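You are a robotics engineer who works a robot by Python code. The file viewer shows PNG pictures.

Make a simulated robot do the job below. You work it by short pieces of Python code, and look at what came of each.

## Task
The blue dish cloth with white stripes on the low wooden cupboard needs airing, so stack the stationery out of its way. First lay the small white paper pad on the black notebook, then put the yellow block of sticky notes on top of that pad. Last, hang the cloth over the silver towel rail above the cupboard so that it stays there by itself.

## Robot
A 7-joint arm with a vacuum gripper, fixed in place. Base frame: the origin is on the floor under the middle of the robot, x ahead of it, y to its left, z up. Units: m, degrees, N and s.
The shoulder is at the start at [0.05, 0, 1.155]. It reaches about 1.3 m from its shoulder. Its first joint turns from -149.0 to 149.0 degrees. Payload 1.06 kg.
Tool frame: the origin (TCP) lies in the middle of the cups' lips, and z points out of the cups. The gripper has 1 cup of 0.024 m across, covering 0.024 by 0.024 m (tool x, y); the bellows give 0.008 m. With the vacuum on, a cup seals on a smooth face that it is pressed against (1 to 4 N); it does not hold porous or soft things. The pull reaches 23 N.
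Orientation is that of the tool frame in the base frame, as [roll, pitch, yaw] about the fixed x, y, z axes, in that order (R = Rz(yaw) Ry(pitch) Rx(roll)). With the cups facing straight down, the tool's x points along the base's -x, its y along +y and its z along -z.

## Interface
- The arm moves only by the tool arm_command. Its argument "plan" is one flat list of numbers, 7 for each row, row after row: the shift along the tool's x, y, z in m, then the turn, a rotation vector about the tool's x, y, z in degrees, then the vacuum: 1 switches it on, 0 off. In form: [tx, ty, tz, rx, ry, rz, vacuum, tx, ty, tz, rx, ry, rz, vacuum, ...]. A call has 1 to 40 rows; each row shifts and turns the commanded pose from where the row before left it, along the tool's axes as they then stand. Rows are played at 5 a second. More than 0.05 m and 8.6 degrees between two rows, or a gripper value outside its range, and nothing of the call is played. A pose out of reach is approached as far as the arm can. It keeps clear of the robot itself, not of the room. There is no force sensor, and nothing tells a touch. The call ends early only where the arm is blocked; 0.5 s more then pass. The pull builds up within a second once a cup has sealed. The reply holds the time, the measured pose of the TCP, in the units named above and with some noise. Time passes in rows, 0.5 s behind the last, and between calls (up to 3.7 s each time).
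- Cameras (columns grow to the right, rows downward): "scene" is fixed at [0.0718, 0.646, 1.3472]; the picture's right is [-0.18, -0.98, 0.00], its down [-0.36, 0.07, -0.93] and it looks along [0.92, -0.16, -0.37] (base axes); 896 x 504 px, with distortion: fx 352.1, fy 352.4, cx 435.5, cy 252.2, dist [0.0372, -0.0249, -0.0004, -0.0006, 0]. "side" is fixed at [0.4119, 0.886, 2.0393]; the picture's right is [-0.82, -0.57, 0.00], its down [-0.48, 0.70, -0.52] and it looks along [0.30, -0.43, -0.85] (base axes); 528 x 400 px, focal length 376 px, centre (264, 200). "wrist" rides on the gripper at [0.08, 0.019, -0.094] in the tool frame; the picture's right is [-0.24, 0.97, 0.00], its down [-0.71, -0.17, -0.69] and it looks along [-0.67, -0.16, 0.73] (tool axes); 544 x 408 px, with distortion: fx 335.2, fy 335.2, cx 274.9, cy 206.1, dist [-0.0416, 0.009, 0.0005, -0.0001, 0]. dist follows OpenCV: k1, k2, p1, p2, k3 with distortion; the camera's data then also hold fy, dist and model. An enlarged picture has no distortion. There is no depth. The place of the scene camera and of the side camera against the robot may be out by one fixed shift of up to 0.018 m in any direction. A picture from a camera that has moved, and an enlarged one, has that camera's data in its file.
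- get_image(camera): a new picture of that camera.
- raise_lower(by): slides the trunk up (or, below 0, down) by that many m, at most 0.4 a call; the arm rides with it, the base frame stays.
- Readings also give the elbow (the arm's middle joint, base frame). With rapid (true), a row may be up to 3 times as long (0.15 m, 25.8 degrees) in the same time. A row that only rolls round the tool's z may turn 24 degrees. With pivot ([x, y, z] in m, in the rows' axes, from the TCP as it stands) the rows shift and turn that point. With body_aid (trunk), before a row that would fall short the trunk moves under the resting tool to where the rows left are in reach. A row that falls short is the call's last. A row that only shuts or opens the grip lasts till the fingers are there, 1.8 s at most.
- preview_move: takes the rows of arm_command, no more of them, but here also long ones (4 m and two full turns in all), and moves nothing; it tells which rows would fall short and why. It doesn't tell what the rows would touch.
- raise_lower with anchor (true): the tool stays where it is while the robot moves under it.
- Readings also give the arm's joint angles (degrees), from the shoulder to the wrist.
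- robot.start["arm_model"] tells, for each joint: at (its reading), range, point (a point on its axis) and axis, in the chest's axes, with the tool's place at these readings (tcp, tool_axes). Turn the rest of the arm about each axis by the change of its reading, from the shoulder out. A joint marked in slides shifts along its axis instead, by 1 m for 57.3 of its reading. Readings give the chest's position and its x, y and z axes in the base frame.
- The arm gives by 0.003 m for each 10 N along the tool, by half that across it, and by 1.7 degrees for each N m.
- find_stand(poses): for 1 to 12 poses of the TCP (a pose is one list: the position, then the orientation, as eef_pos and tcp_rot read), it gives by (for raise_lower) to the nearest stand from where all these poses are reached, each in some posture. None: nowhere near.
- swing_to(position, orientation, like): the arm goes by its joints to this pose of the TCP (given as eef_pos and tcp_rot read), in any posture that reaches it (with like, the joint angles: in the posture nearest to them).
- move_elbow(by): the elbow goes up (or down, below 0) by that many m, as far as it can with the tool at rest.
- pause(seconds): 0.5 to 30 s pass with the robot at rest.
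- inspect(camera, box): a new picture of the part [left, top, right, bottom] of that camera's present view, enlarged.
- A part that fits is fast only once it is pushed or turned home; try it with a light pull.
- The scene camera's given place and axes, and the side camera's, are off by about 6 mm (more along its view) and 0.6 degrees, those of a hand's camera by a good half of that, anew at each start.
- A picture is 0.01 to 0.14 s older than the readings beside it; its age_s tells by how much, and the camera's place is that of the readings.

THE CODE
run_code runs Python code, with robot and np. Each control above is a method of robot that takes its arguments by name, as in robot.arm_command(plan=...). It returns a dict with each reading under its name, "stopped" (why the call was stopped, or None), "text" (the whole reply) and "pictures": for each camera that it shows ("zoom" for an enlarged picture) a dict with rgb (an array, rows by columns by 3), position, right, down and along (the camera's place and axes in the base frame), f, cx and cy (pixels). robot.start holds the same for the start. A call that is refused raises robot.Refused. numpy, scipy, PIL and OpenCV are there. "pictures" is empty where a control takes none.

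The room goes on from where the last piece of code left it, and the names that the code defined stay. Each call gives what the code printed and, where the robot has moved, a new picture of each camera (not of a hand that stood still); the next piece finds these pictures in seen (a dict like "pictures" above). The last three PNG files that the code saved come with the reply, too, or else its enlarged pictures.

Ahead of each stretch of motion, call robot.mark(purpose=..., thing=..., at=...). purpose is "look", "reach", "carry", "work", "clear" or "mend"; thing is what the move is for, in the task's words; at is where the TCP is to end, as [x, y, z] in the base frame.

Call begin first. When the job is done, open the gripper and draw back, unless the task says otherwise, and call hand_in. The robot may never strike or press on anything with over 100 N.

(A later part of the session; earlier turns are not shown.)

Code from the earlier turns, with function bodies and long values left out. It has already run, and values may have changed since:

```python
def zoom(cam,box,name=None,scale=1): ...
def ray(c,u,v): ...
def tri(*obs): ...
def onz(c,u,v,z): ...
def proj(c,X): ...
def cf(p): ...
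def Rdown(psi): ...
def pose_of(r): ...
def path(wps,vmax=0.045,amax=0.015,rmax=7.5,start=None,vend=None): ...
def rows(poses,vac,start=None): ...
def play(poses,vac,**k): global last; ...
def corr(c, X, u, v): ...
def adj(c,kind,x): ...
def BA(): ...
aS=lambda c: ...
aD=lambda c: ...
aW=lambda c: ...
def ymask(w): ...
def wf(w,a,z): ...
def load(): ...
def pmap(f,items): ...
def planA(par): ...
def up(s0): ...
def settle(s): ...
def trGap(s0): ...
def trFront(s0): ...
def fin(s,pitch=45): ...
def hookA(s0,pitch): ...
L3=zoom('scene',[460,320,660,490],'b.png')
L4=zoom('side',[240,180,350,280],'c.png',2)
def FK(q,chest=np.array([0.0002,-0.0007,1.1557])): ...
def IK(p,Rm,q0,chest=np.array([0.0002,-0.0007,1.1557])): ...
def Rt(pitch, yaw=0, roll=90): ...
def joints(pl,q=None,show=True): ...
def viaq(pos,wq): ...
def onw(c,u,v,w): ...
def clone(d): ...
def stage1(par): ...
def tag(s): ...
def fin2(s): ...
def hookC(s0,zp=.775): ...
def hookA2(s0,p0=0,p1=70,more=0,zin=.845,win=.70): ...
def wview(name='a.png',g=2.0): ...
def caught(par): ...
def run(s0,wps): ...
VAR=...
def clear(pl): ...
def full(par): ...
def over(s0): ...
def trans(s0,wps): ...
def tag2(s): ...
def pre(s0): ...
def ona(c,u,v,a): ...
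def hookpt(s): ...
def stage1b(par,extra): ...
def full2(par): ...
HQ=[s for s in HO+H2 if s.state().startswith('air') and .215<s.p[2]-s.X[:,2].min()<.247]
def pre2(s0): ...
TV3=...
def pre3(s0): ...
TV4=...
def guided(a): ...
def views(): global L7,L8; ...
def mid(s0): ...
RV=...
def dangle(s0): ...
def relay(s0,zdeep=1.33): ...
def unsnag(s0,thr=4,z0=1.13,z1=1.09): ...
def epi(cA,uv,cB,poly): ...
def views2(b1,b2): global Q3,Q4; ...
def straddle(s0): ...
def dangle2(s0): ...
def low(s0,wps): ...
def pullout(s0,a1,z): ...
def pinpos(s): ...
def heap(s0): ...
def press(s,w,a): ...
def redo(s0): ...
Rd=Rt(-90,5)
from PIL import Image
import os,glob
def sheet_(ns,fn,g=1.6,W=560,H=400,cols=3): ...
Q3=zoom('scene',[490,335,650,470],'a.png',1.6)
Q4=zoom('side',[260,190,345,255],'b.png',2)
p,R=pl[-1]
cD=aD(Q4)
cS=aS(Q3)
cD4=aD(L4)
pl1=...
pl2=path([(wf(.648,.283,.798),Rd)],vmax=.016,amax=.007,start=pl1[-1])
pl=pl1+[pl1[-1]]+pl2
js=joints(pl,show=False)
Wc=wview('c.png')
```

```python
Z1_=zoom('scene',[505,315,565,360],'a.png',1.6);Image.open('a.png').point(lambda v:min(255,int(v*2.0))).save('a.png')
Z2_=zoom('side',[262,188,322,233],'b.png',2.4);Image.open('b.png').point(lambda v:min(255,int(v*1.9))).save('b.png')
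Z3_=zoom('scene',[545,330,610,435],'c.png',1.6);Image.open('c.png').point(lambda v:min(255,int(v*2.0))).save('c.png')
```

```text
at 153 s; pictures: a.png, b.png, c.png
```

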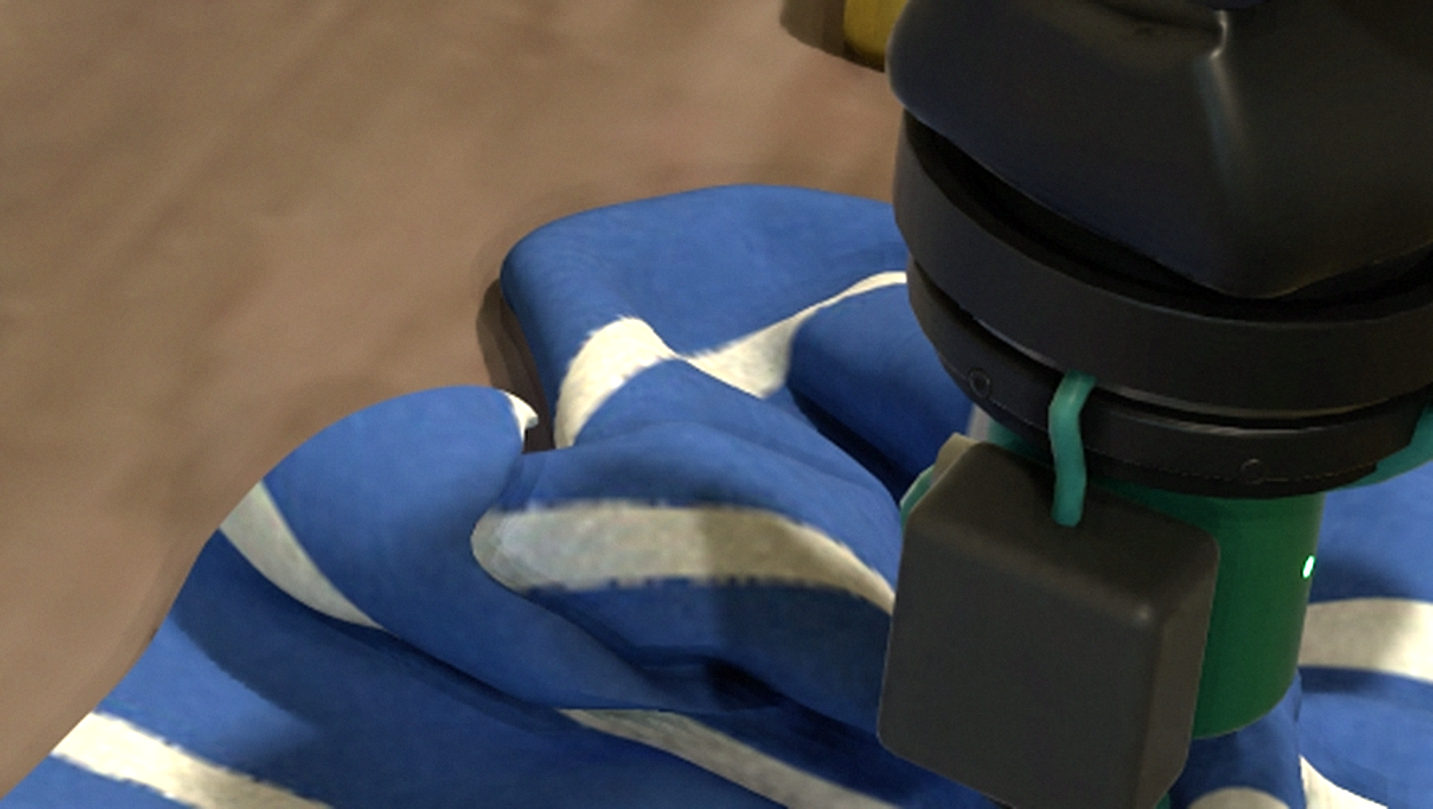

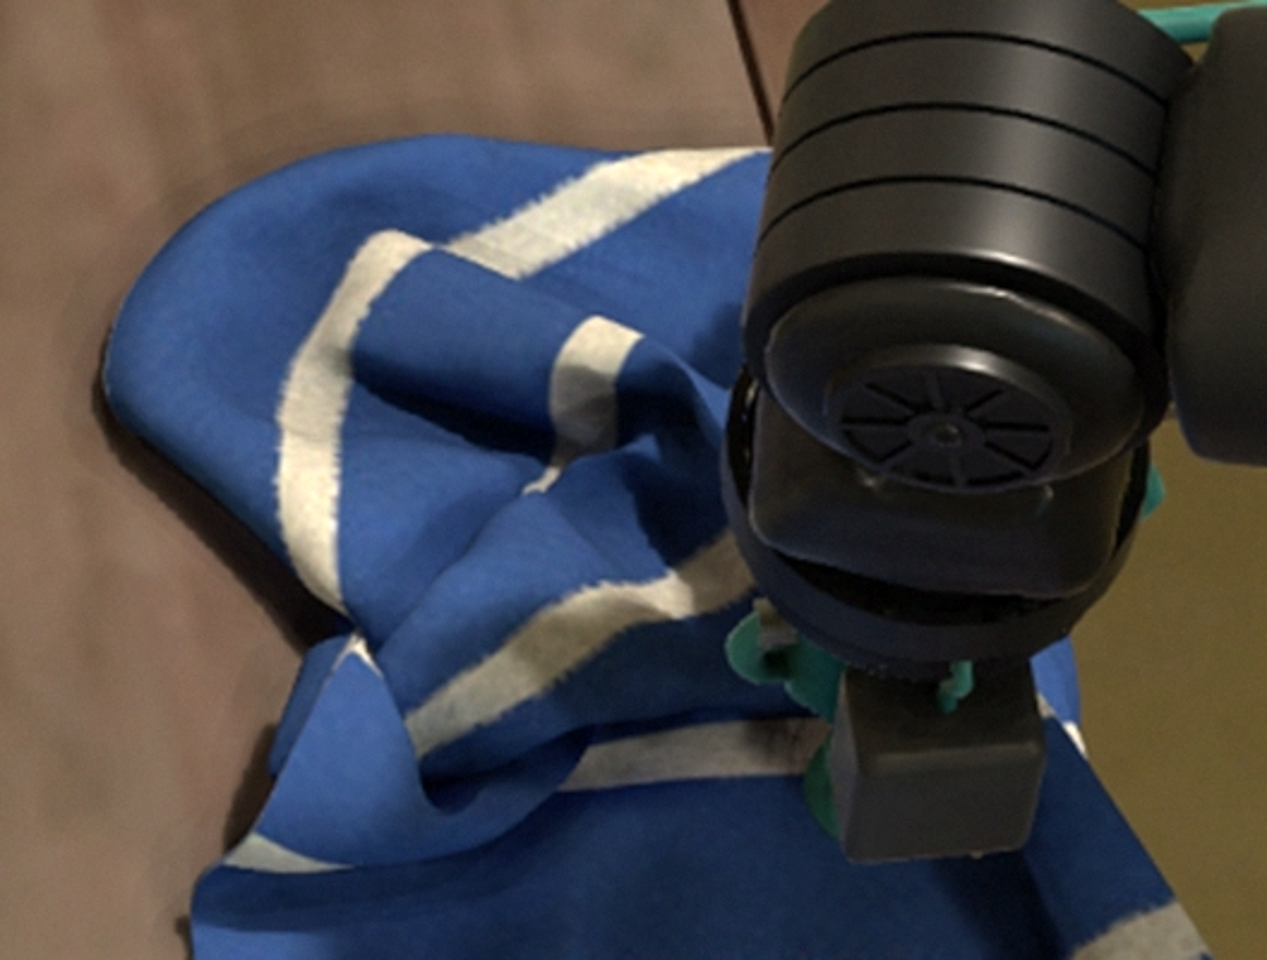

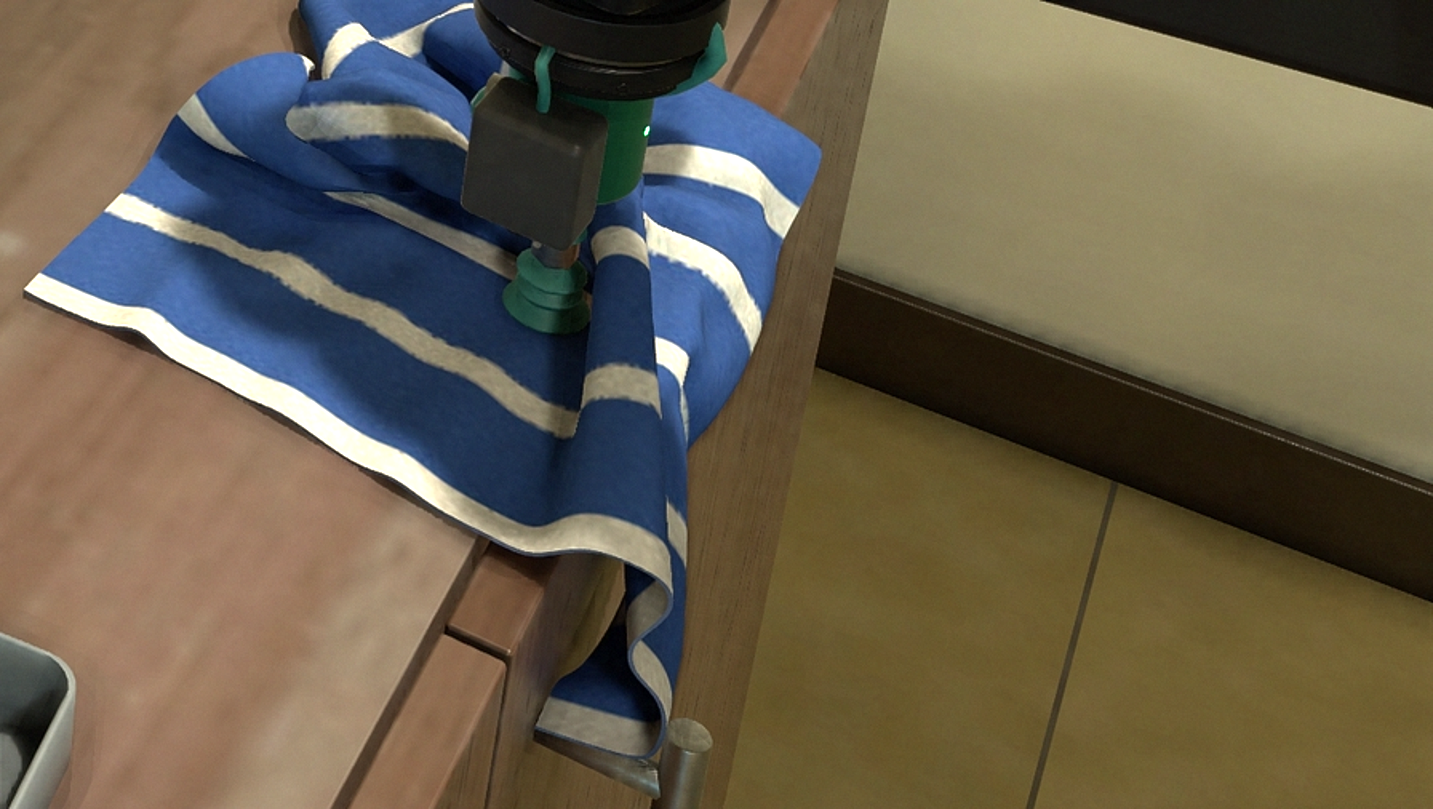

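```python
s_=open('clothmodel.py').read()
print(os.cpu_count())
print(s_[:2600])
print(VAR['steep60']);print(TV3);print(TV4);print(RV)
print([round(hookpt(s),2) for s in HQ]);print([s.state() for s in HQ[:4]])
import shutil;print(shutil.which('gcc'),shutil.which('cc'))
try:
    import numba;print('numba')
except Exception as e: print(e)
```

```text
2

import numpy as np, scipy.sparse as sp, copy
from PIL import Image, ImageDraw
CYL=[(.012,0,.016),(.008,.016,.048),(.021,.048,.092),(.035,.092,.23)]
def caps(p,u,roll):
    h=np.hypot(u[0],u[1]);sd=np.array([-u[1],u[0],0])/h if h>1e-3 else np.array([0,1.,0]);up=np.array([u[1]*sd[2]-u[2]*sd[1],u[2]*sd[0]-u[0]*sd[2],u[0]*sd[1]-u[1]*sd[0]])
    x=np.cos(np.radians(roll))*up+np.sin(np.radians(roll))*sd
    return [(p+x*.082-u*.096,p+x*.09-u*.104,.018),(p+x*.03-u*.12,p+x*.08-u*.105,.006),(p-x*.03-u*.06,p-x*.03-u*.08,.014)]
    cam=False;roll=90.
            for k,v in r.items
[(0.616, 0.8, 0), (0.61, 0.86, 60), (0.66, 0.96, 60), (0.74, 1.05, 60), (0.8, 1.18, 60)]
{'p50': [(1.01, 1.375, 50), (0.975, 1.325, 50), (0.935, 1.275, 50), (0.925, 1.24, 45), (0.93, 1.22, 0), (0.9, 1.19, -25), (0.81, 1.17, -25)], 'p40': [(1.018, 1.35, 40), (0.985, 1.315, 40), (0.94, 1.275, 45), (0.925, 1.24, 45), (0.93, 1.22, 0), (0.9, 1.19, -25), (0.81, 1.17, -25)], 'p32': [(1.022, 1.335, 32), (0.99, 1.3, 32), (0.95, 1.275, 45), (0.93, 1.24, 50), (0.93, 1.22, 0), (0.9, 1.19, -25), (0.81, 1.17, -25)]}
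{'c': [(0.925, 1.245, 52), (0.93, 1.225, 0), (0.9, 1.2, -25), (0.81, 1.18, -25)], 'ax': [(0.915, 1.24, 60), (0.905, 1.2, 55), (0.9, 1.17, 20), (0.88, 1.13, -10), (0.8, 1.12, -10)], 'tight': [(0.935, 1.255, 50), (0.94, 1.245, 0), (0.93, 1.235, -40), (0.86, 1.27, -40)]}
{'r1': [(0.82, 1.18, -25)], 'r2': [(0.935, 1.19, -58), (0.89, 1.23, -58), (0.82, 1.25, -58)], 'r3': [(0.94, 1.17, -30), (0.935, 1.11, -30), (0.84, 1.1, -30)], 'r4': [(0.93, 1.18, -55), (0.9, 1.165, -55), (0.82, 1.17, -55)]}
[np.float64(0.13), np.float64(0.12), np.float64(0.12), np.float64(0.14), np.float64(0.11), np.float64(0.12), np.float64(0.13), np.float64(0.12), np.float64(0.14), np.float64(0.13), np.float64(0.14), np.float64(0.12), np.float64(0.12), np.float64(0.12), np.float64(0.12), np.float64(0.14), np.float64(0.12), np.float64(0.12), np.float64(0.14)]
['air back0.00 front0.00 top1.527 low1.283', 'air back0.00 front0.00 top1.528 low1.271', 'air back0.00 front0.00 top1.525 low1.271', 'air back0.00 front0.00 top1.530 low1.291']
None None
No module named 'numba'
at 153 s; pictures: none, as the robot has not moved
```

```python
c1=aS(Z1_);c2=aD(Z2_);c3=aS(Z3_);cW=aW(Wc)
for nm,s,d in [('st6 ridge top',(630,322),(390,235)),('st6 front of ridge',(735,372),(485,262)),('st6 hump',(880,277),(630,165)),('rear bulge',(503,270),(104,370)),('st4 rear end',(515,400),(357,640))]:
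    X,e=tri((c1,s[0]/1.6,s[1]/1.6),(c2,d[0]/2.4,d[1]/2.4));print(nm,np.round(cf(X),3),np.round(e,4))
un=lambda x,y:(y/1.75,408-x/1.75)
st4=[(600,240),(640,235),(690,250),(730,290),(755,340)];st5=[(645,160),(700,162),(750,180),(790,220)]
for nm,pts,poly in [('st?',[(240,620),(350,580),(400,610),(440,655)],st4),('st?b',[(370,360),(450,440),(520,480),(570,480),(620,560),(690,635)],st5),('st?c',[(370,360),(450,440),(520,480),(570,480),(620,560),(690,635)],st4)]:
    for q in pts:
        e,X,qq=epi(cW,un(*q),c3,np.array(poly)/1.6);print(nm,q,np.round(X,3),round(e,4),np.round(qq*1.6))
```

```text
st6 ridge top [0.729 0.384 0.822] [0.021 0.021]
st6 front of ridge [0.713 0.376 0.824] [0.0191 0.0191]
st6 hump [0.691 0.372 0.852] [0.022 0.022]
rear bulge [0.769 0.392 0.803] [0.0022 0.0022]
st4 rear end [0.739 0.31  0.838] [0.0009 0.0009]
st? (240, 620) [0.627 0.283 0.838] 0.0001 [645. 237.]
st? (350, 580) [0.628 0.298 0.828] 0.0001 [648. 237.]
st? (400, 610) [0.622 0.303 0.824] 0.0001 [672. 244.]
st? (440, 655) [0.615 0.306 0.82 ] 0.0001 [701. 261.]
st?b (370, 360) [0.644 0.323 0.839] 0.0074 [645. 160.]
st?b (450, 440) [0.639 0.326 0.834] 0.0012 [645. 160.]
st?b (520, 480) [0.633 0.332 0.832] 0.0 [665. 161.]
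st?b (570, 480) [0.632 0.336 0.829] 0.0001 [674. 161.]
st?b (620, 560) [0.622 0.339 0.83 ] 0.0002 [708. 165.]
st?b (690, 635) [0.613 0.342 0.828] 0.0002 [742. 177.]
st?c (370, 360) [0.652 0.307 0.819] 0.0102 [600. 240.]
st?c (450, 440) [0.646 0.312 0.811] 0.0016 [600. 240.]
st?c (520, 480) [0.637 0.321 0.809] 0.0001 [632. 236.]
st?c (570, 480) [0.635 0.327 0.806] 0.0 [643. 236.]
st?c (620, 560) [0.622 0.33  0.805] 0.0001 [690. 250.]
st?c (690, 635) [0.608 0.332 0.794] 0.0001 [731. 293.]
at 153 s; pictures: none, as the robot has not moved
```

```python
pl=path([(wf(.649,.281,.835),Rd),(wf(.66,.30,.868),Rd),(wf(.705,.39,.87),Rd),(wf(.715,.415,.855),Rd)],vmax=.035,amax=.012)
robot.mark(purpose='mend',thing='blue dish cloth',at=[float(x) for x in pl[-1][0]])
r=play(pl,0)
Wc=wview('c.png');views2([480,315,630,435],[250,180,340,260])
```

```text
n 8 stopped None pos [0.8007 0.2118 0.856 ] err [ 0.0017 -0.0003  0.001 ] ang 0.32 joints [-15.9, 82.3, 8.9, 8.7, -0.1, -82.2, -114.0] chest [0.0002, -0.0006, 1.1557]
at 155 s; pictures: scene, wrist, side, c.png, a.png, b.png
```

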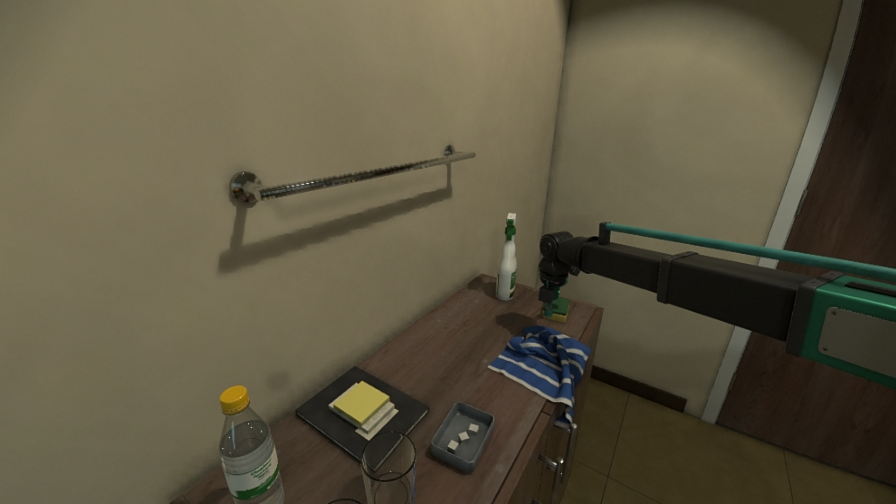

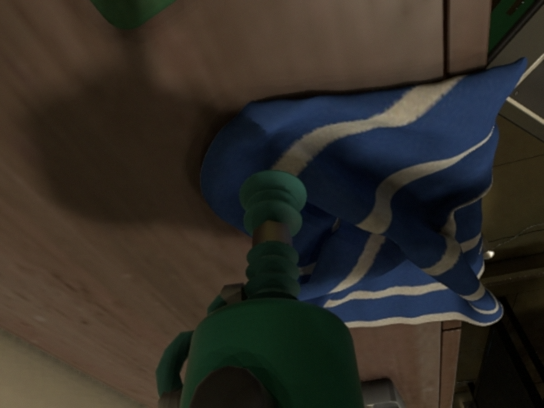

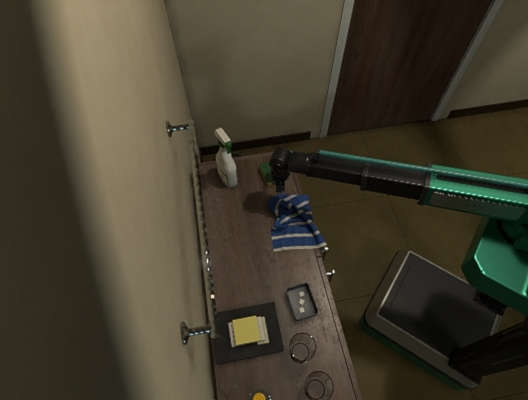

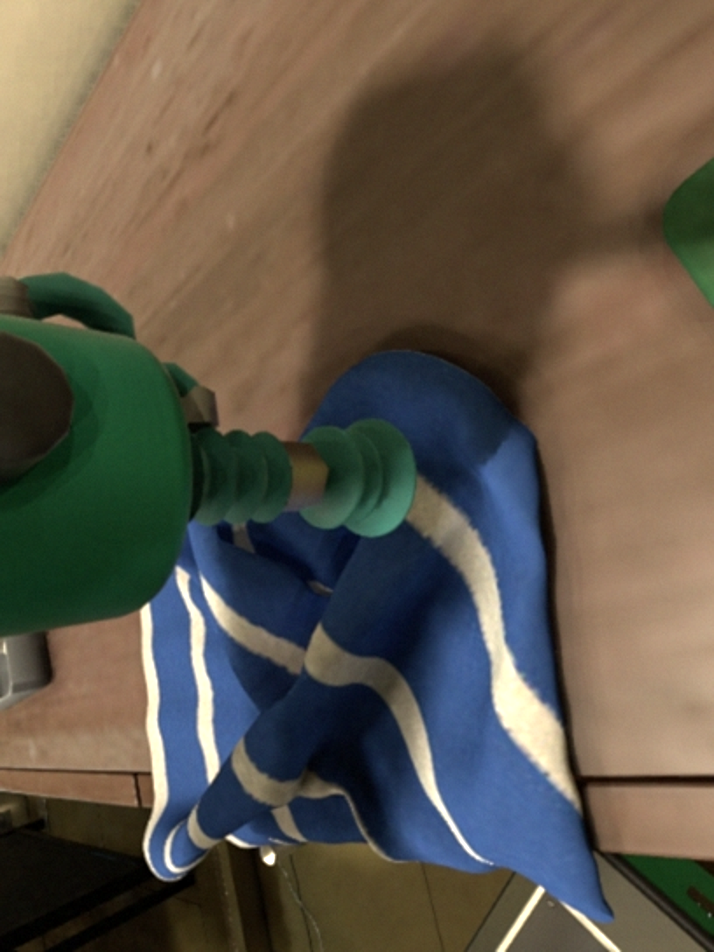

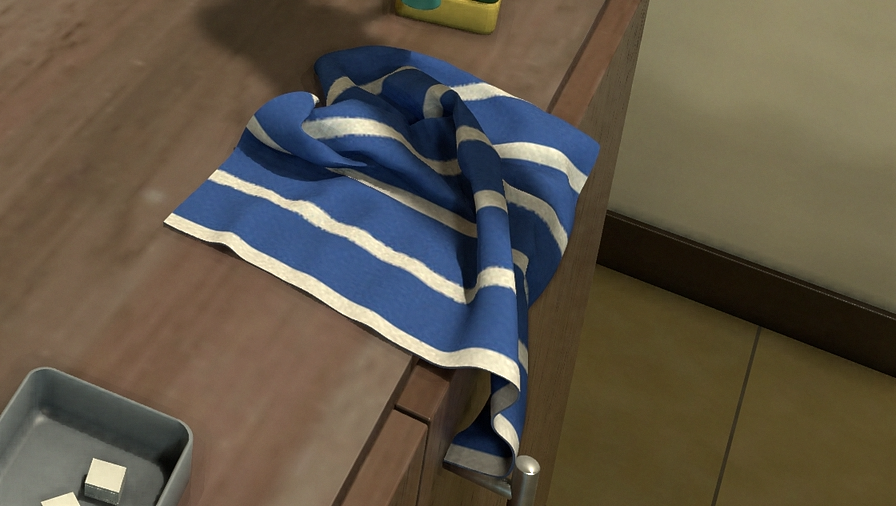

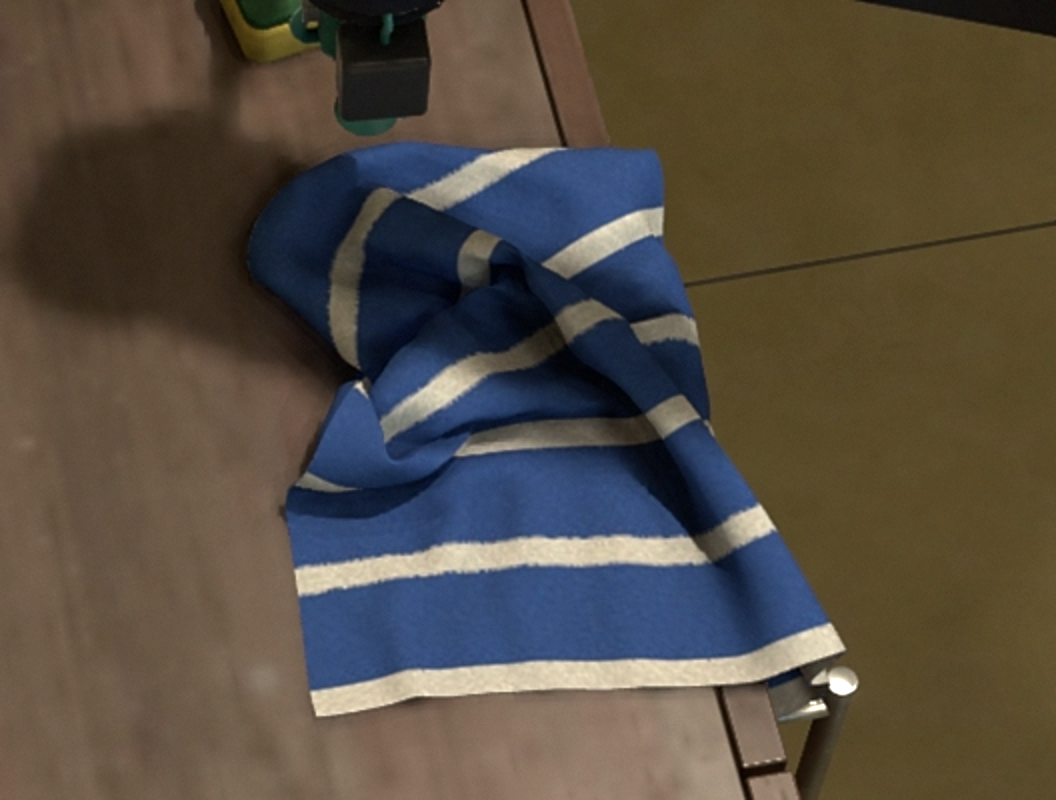

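```python
pl1=path([(wf(.726,.40,.83),Rd),(wf(.728,.398,.8015),Rd)],vmax=.025,amax=.012,vend=.006)
pl2=path([(wf(.646,.42,.8015),Rd)],vmax=.014,amax=.007,start=pl1[-1])
pl=pl1+[pl1[-1]]+pl2
robot.mark(purpose='mend',thing='blue dish cloth',at=[float(x) for x in pl[-1][0]])
r=play(pl,0)
Wc=wview('c.png');views2([485,315,635,445],[255,180,345,260])
```

```text
n 14 stopped None pos [0.754  0.1608 0.8026] err [0.0002 0.001  0.0011] ang 0.37 joints [-12.8, 77.5, 7.5, 7.3, -0.1, -77.4, -117.0] chest [0.0002, -0.0006, 1.1557]
at 158 s; pictures: scene, wrist, side, c.png, a.png, b.png
```

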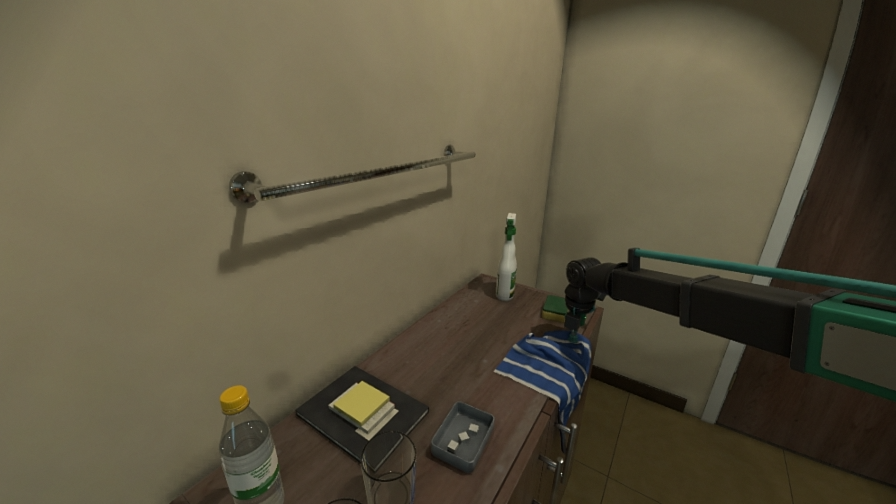

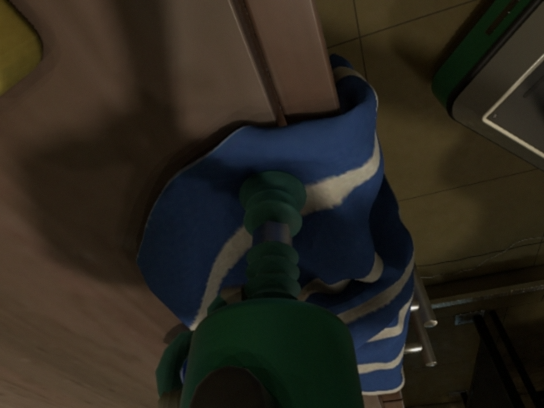

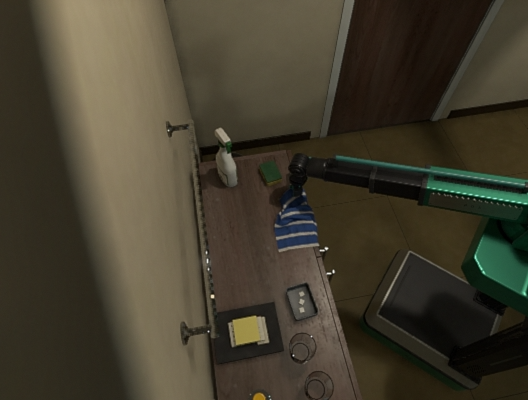

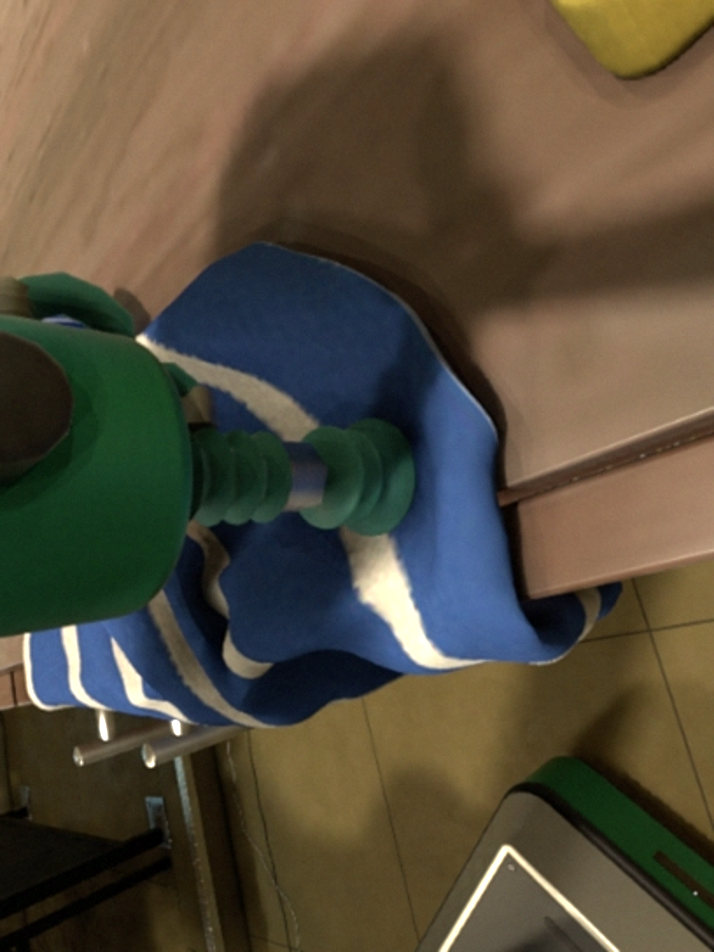

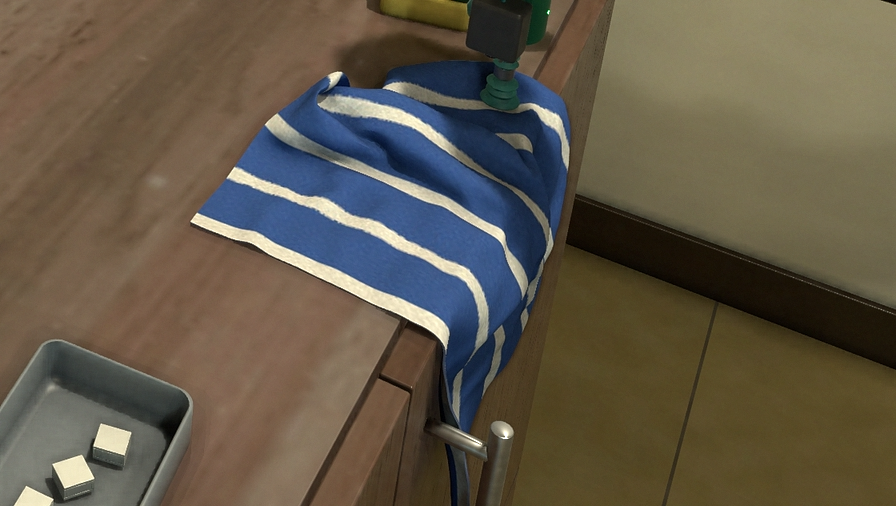

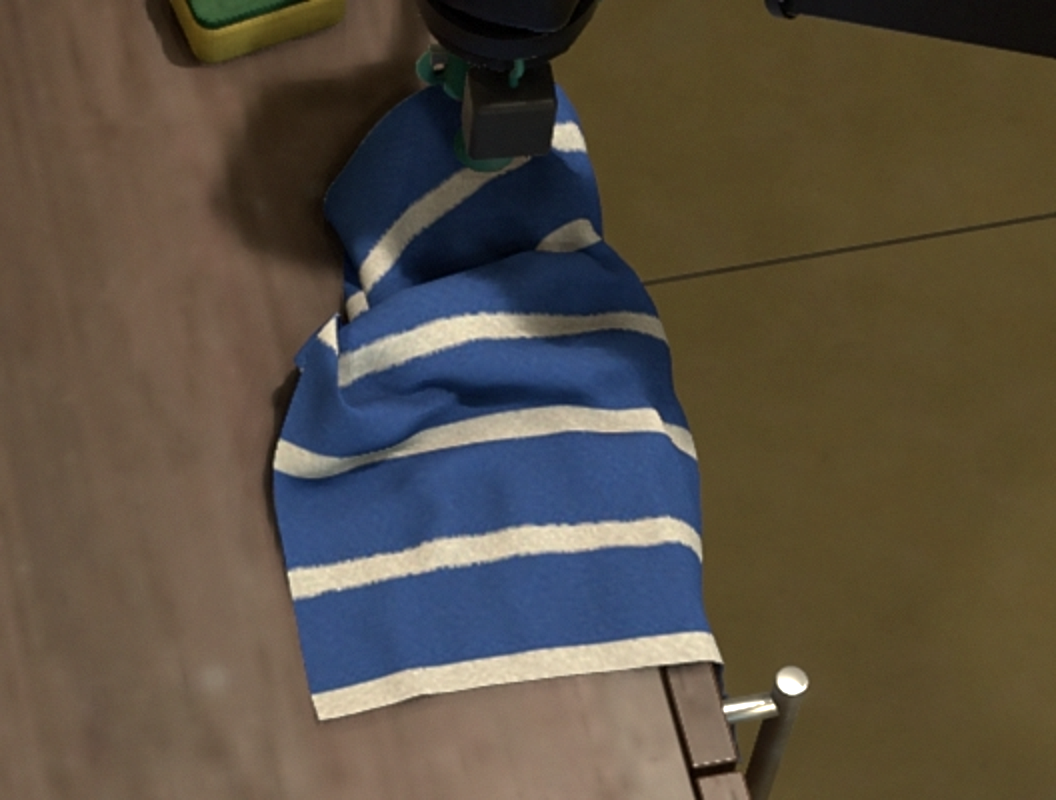

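```python
cD=aD(Q4);cS=aS(Q3)
for nm,s,d in [('rearL',(191,223),(319,720)),('st2r',(231,174),(291,585)),('st3r',(270,121),(277,455)),('st4 V',(320,101),(342,375)),('st4r',(337,73),(333,322)),('edge at door',(445,347),(722,664))]:
    X,e=tri((cS,*s),(cD,d[0]/2,d[1]/2));print(nm,np.round(cf(X),3),np.round(e,4))
Z3_=zoom('scene',[530,330,620,480],'a.png',1.8);Image.open('a.png').point(lambda v:min(255,int(v*2.0))).save('a.png')
Z1_=zoom('scene',[510,320,570,365],'b.png',1.6);Image.open('b.png').point(lambda v:min(255,int(v*2.0))).save('b.png')
Z2_=zoom('side',[265,188,325,233],'c.png',2.4);Image.open('c.png').point(lambda v:min(255,int(v*1.9))).save('c.png')
```

```text
rearL [0.761 0.194 0.803] [0.0001 0.0001]
st2r [0.761 0.248 0.803] [0.0005 0.0005]
st3r [0.756 0.295 0.815] [0.0005 0.0005]
st4 V [0.73  0.313 0.831] [0.0028 0.0028]
st4r [0.729 0.331 0.842] [0.001 0.001]
edge at door [0.613 0.19  0.797] [0.0002 0.0002]
at 158 s; pictures: a.png, b.png, c.png
```

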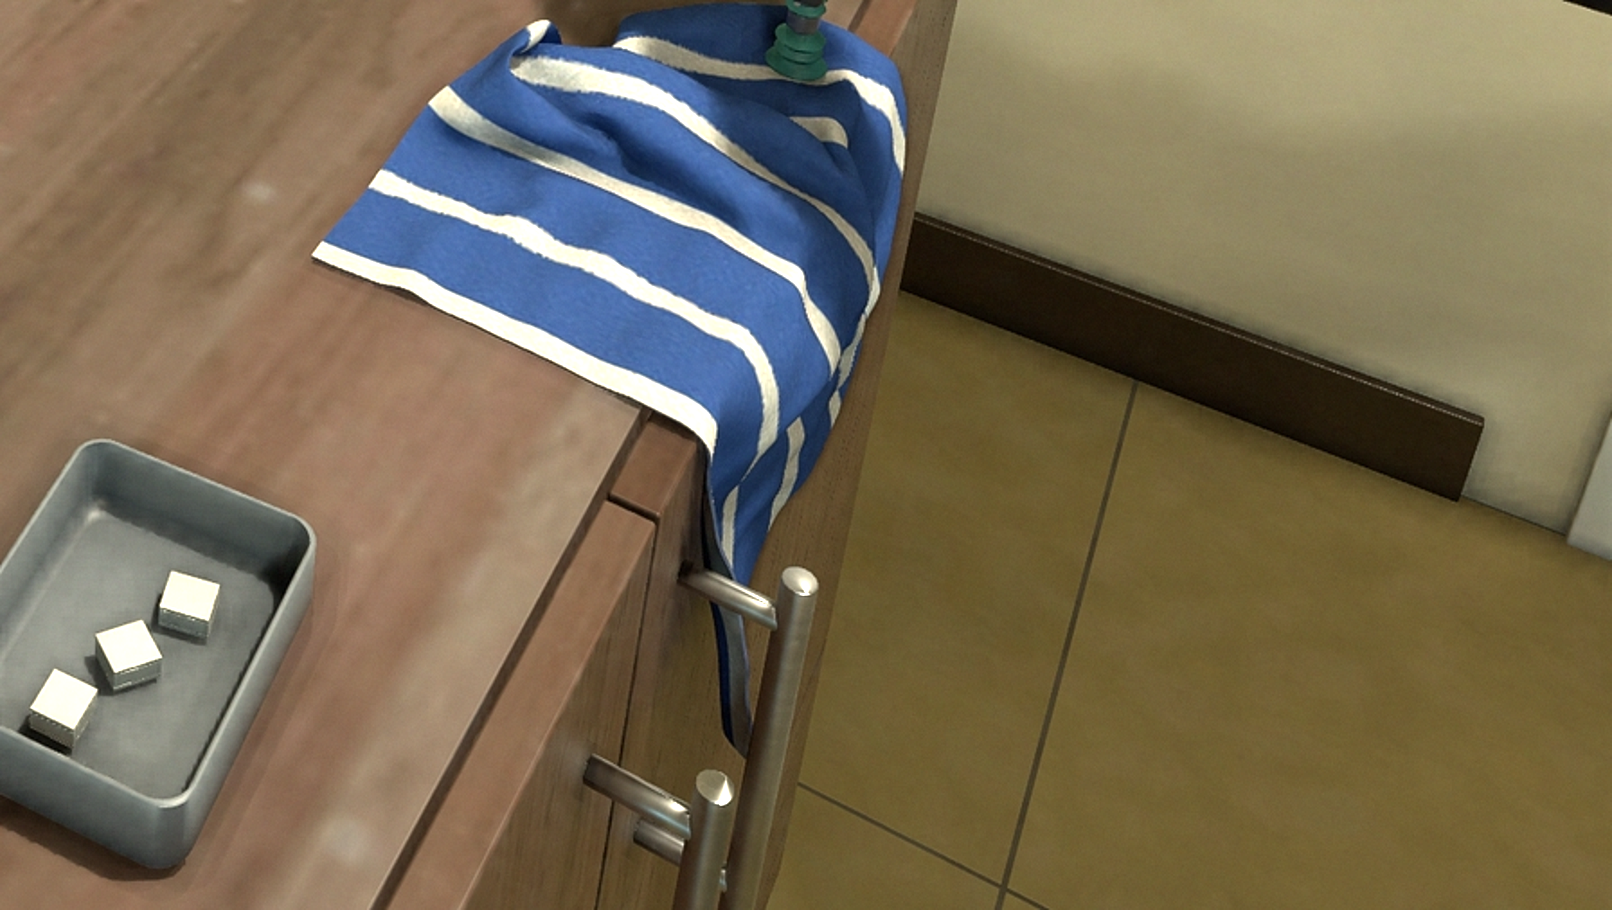

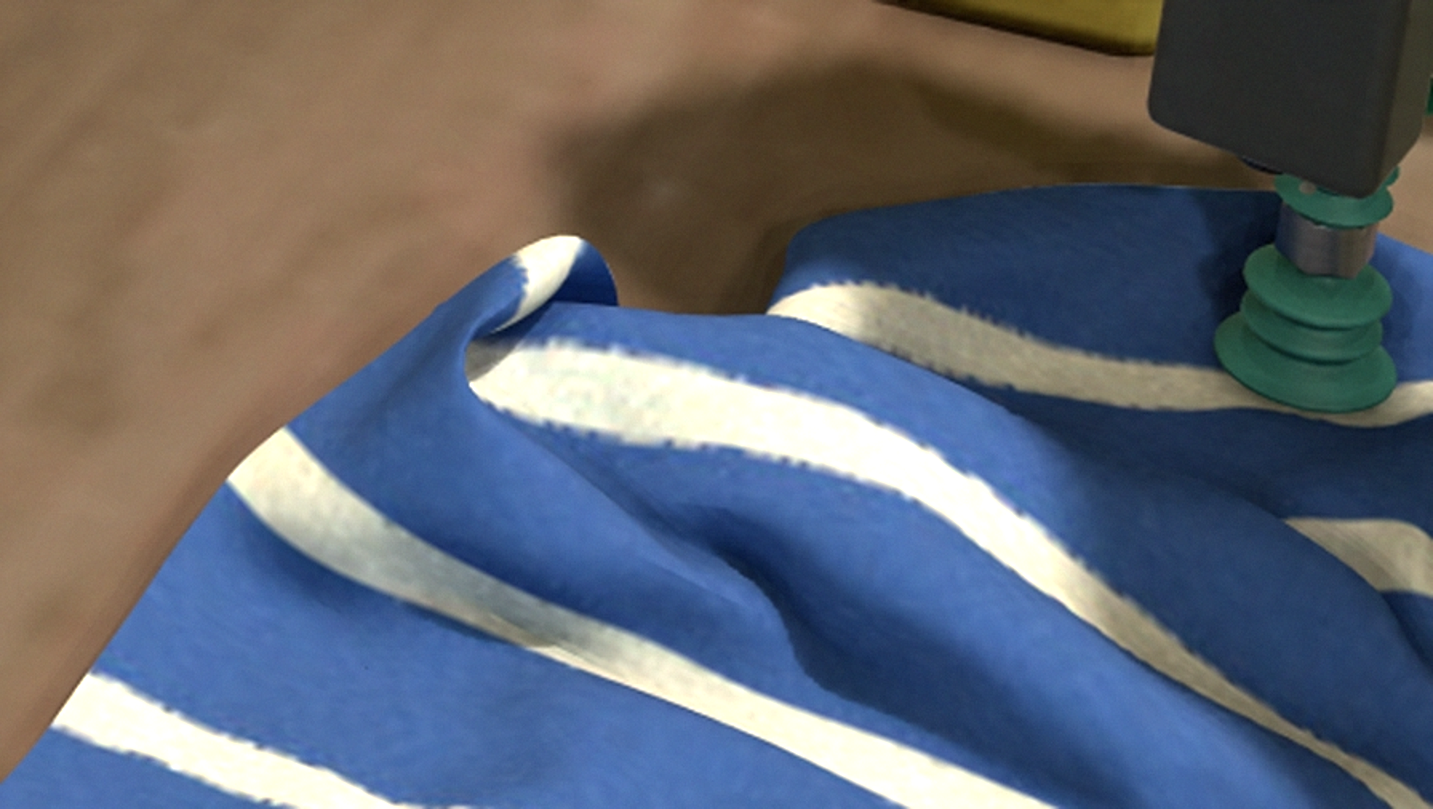

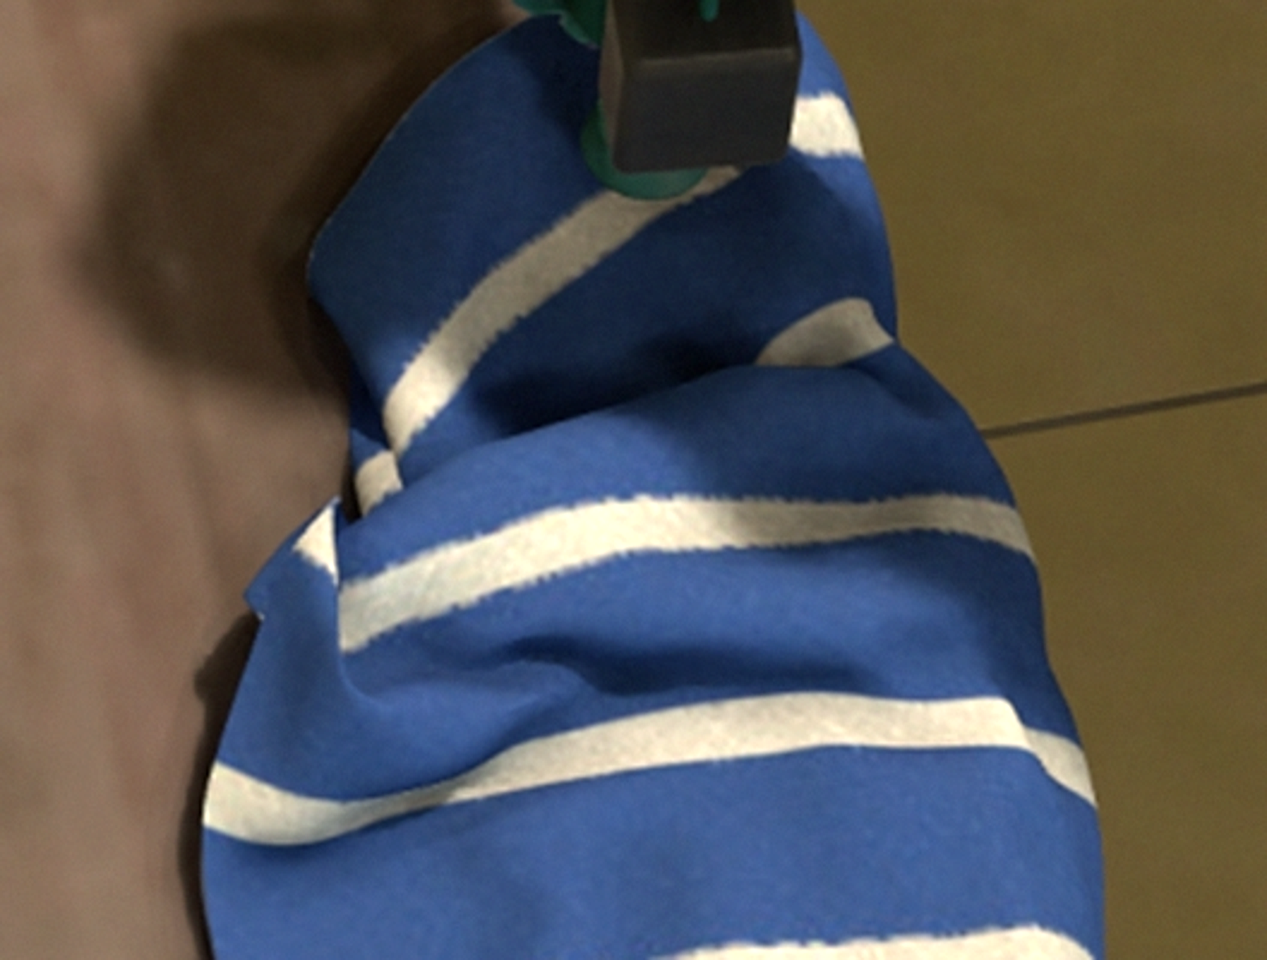

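```python
pl=path([(wf(.691,.428,.8015),Rd)],vmax=.012,amax=.006)
robot.mark(purpose='mend',thing='blue dish cloth',at=[float(x) for x in pl[-1][0]])
r=play(pl,0)
Wc=wview('c.png');views2([485,315,635,445],[255,180,345,260])
```

```text
n 5 stopped None pos [0.7922 0.1864 0.8013] err [ 0.0009  0.0004 -0.0002] ang 0.33 joints [-14.1, 78.2, 8.8, 8.6, -0.2, -78.1, -115.6] chest [0.0002, -0.0006, 1.1557]
at 160 s; pictures: scene, wrist, side, c.png, a.png, b.png
```

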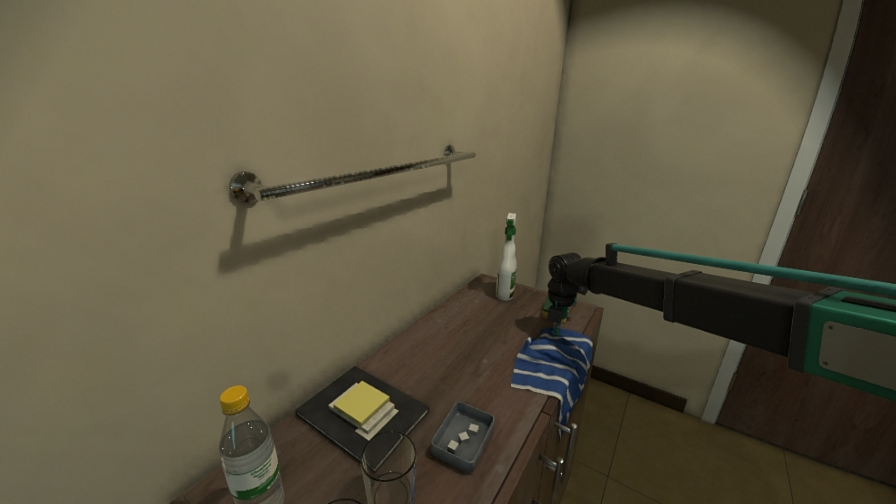

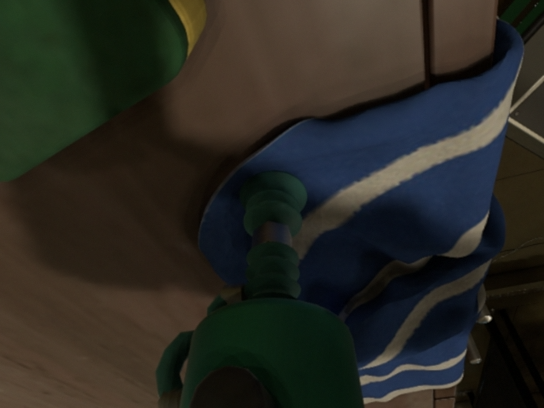

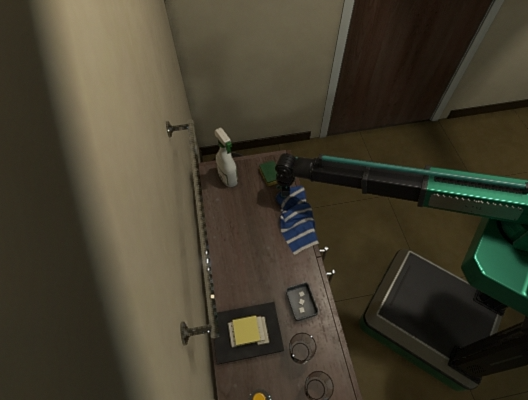

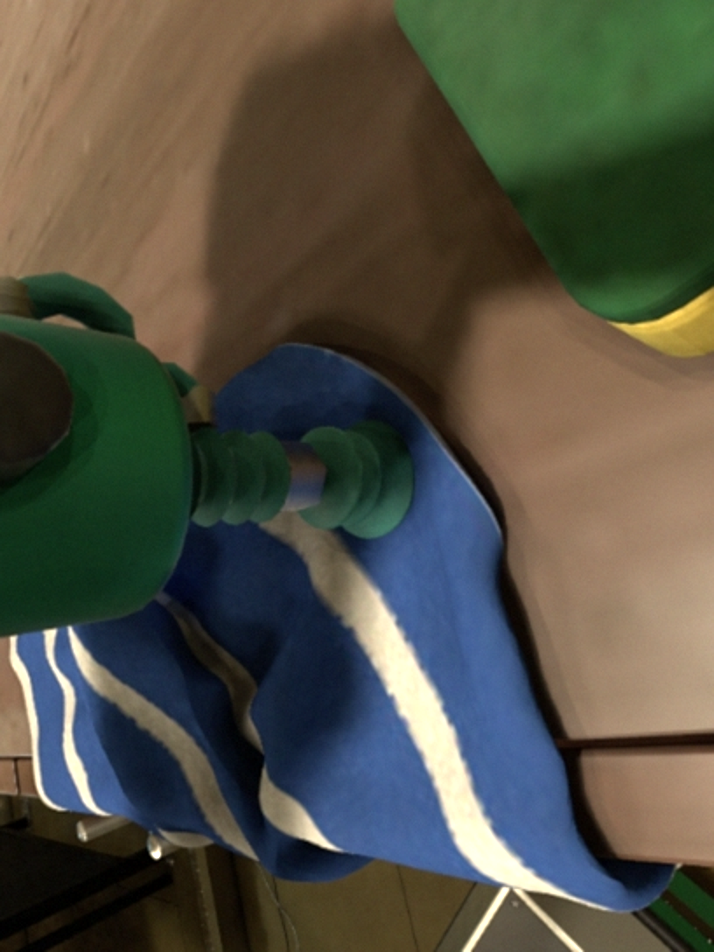

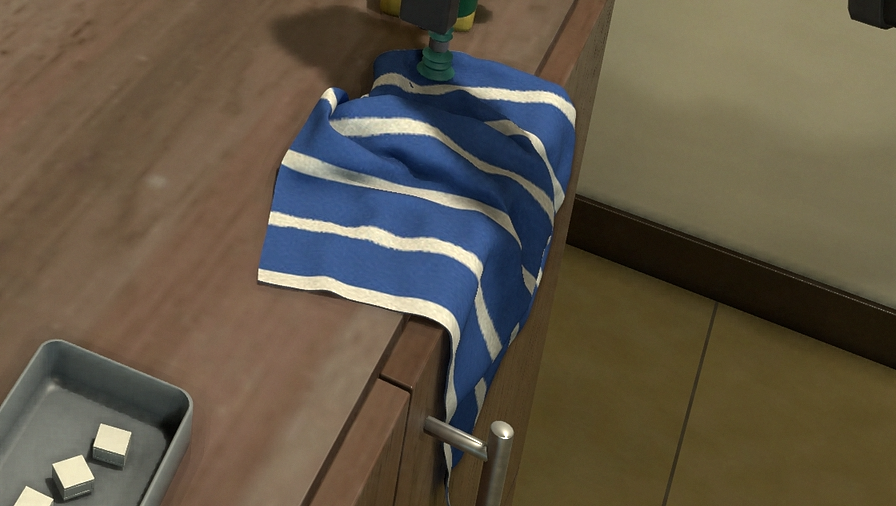

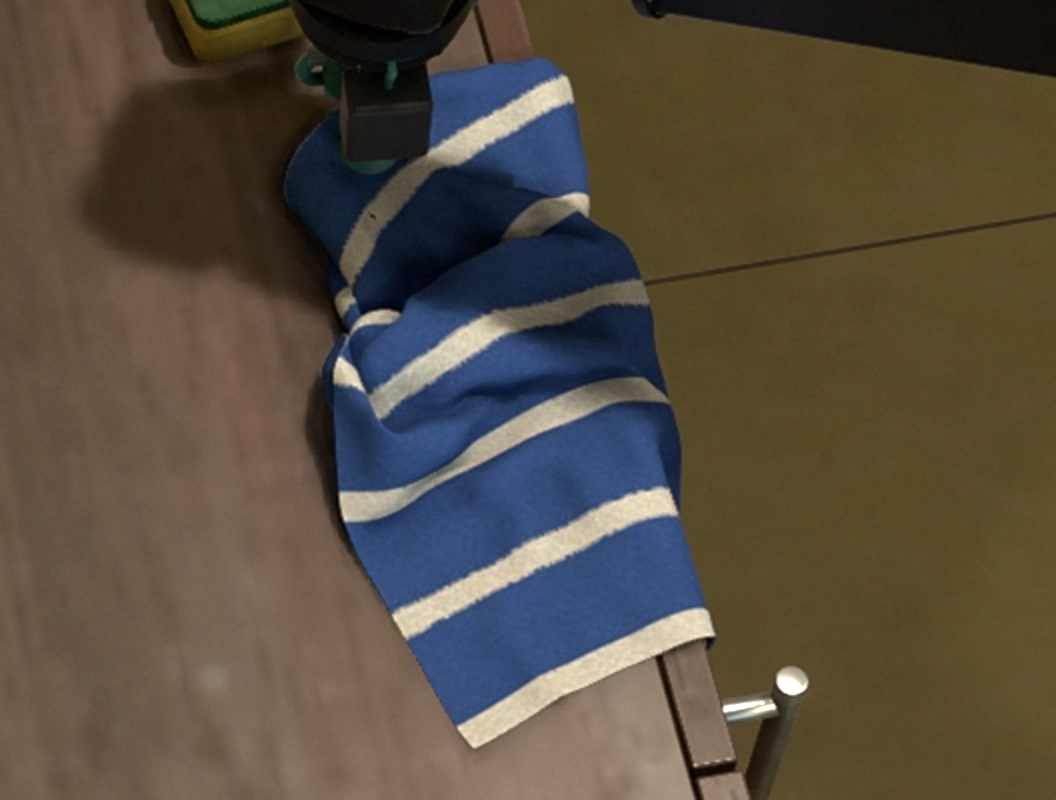

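```python
pl=path([(wf(.693,.428,.8000),Rd),(wf(.775,.415,.8000),Rd)],vmax=.012,amax=.004)
robot.mark(purpose='mend',thing='blue dish cloth',at=[float(x) for x in pl[-1][0]])
r=play(pl,0)
Wc=wview('c.png');views2([475,305,635,445],[245,175,345,260])
```

```text
n 10 stopped None pos [0.8426 0.2556 0.8017] err [0.0011 0.001  0.0017] ang 0.33 joints [-17.8, 79.0, 10.6, 10.4, -0.2, -79.0, -111.9] chest [0.0001, -0.0006, 1.1557]
at 163 s; pictures: scene, wrist, side, c.png, a.png, b.png
```

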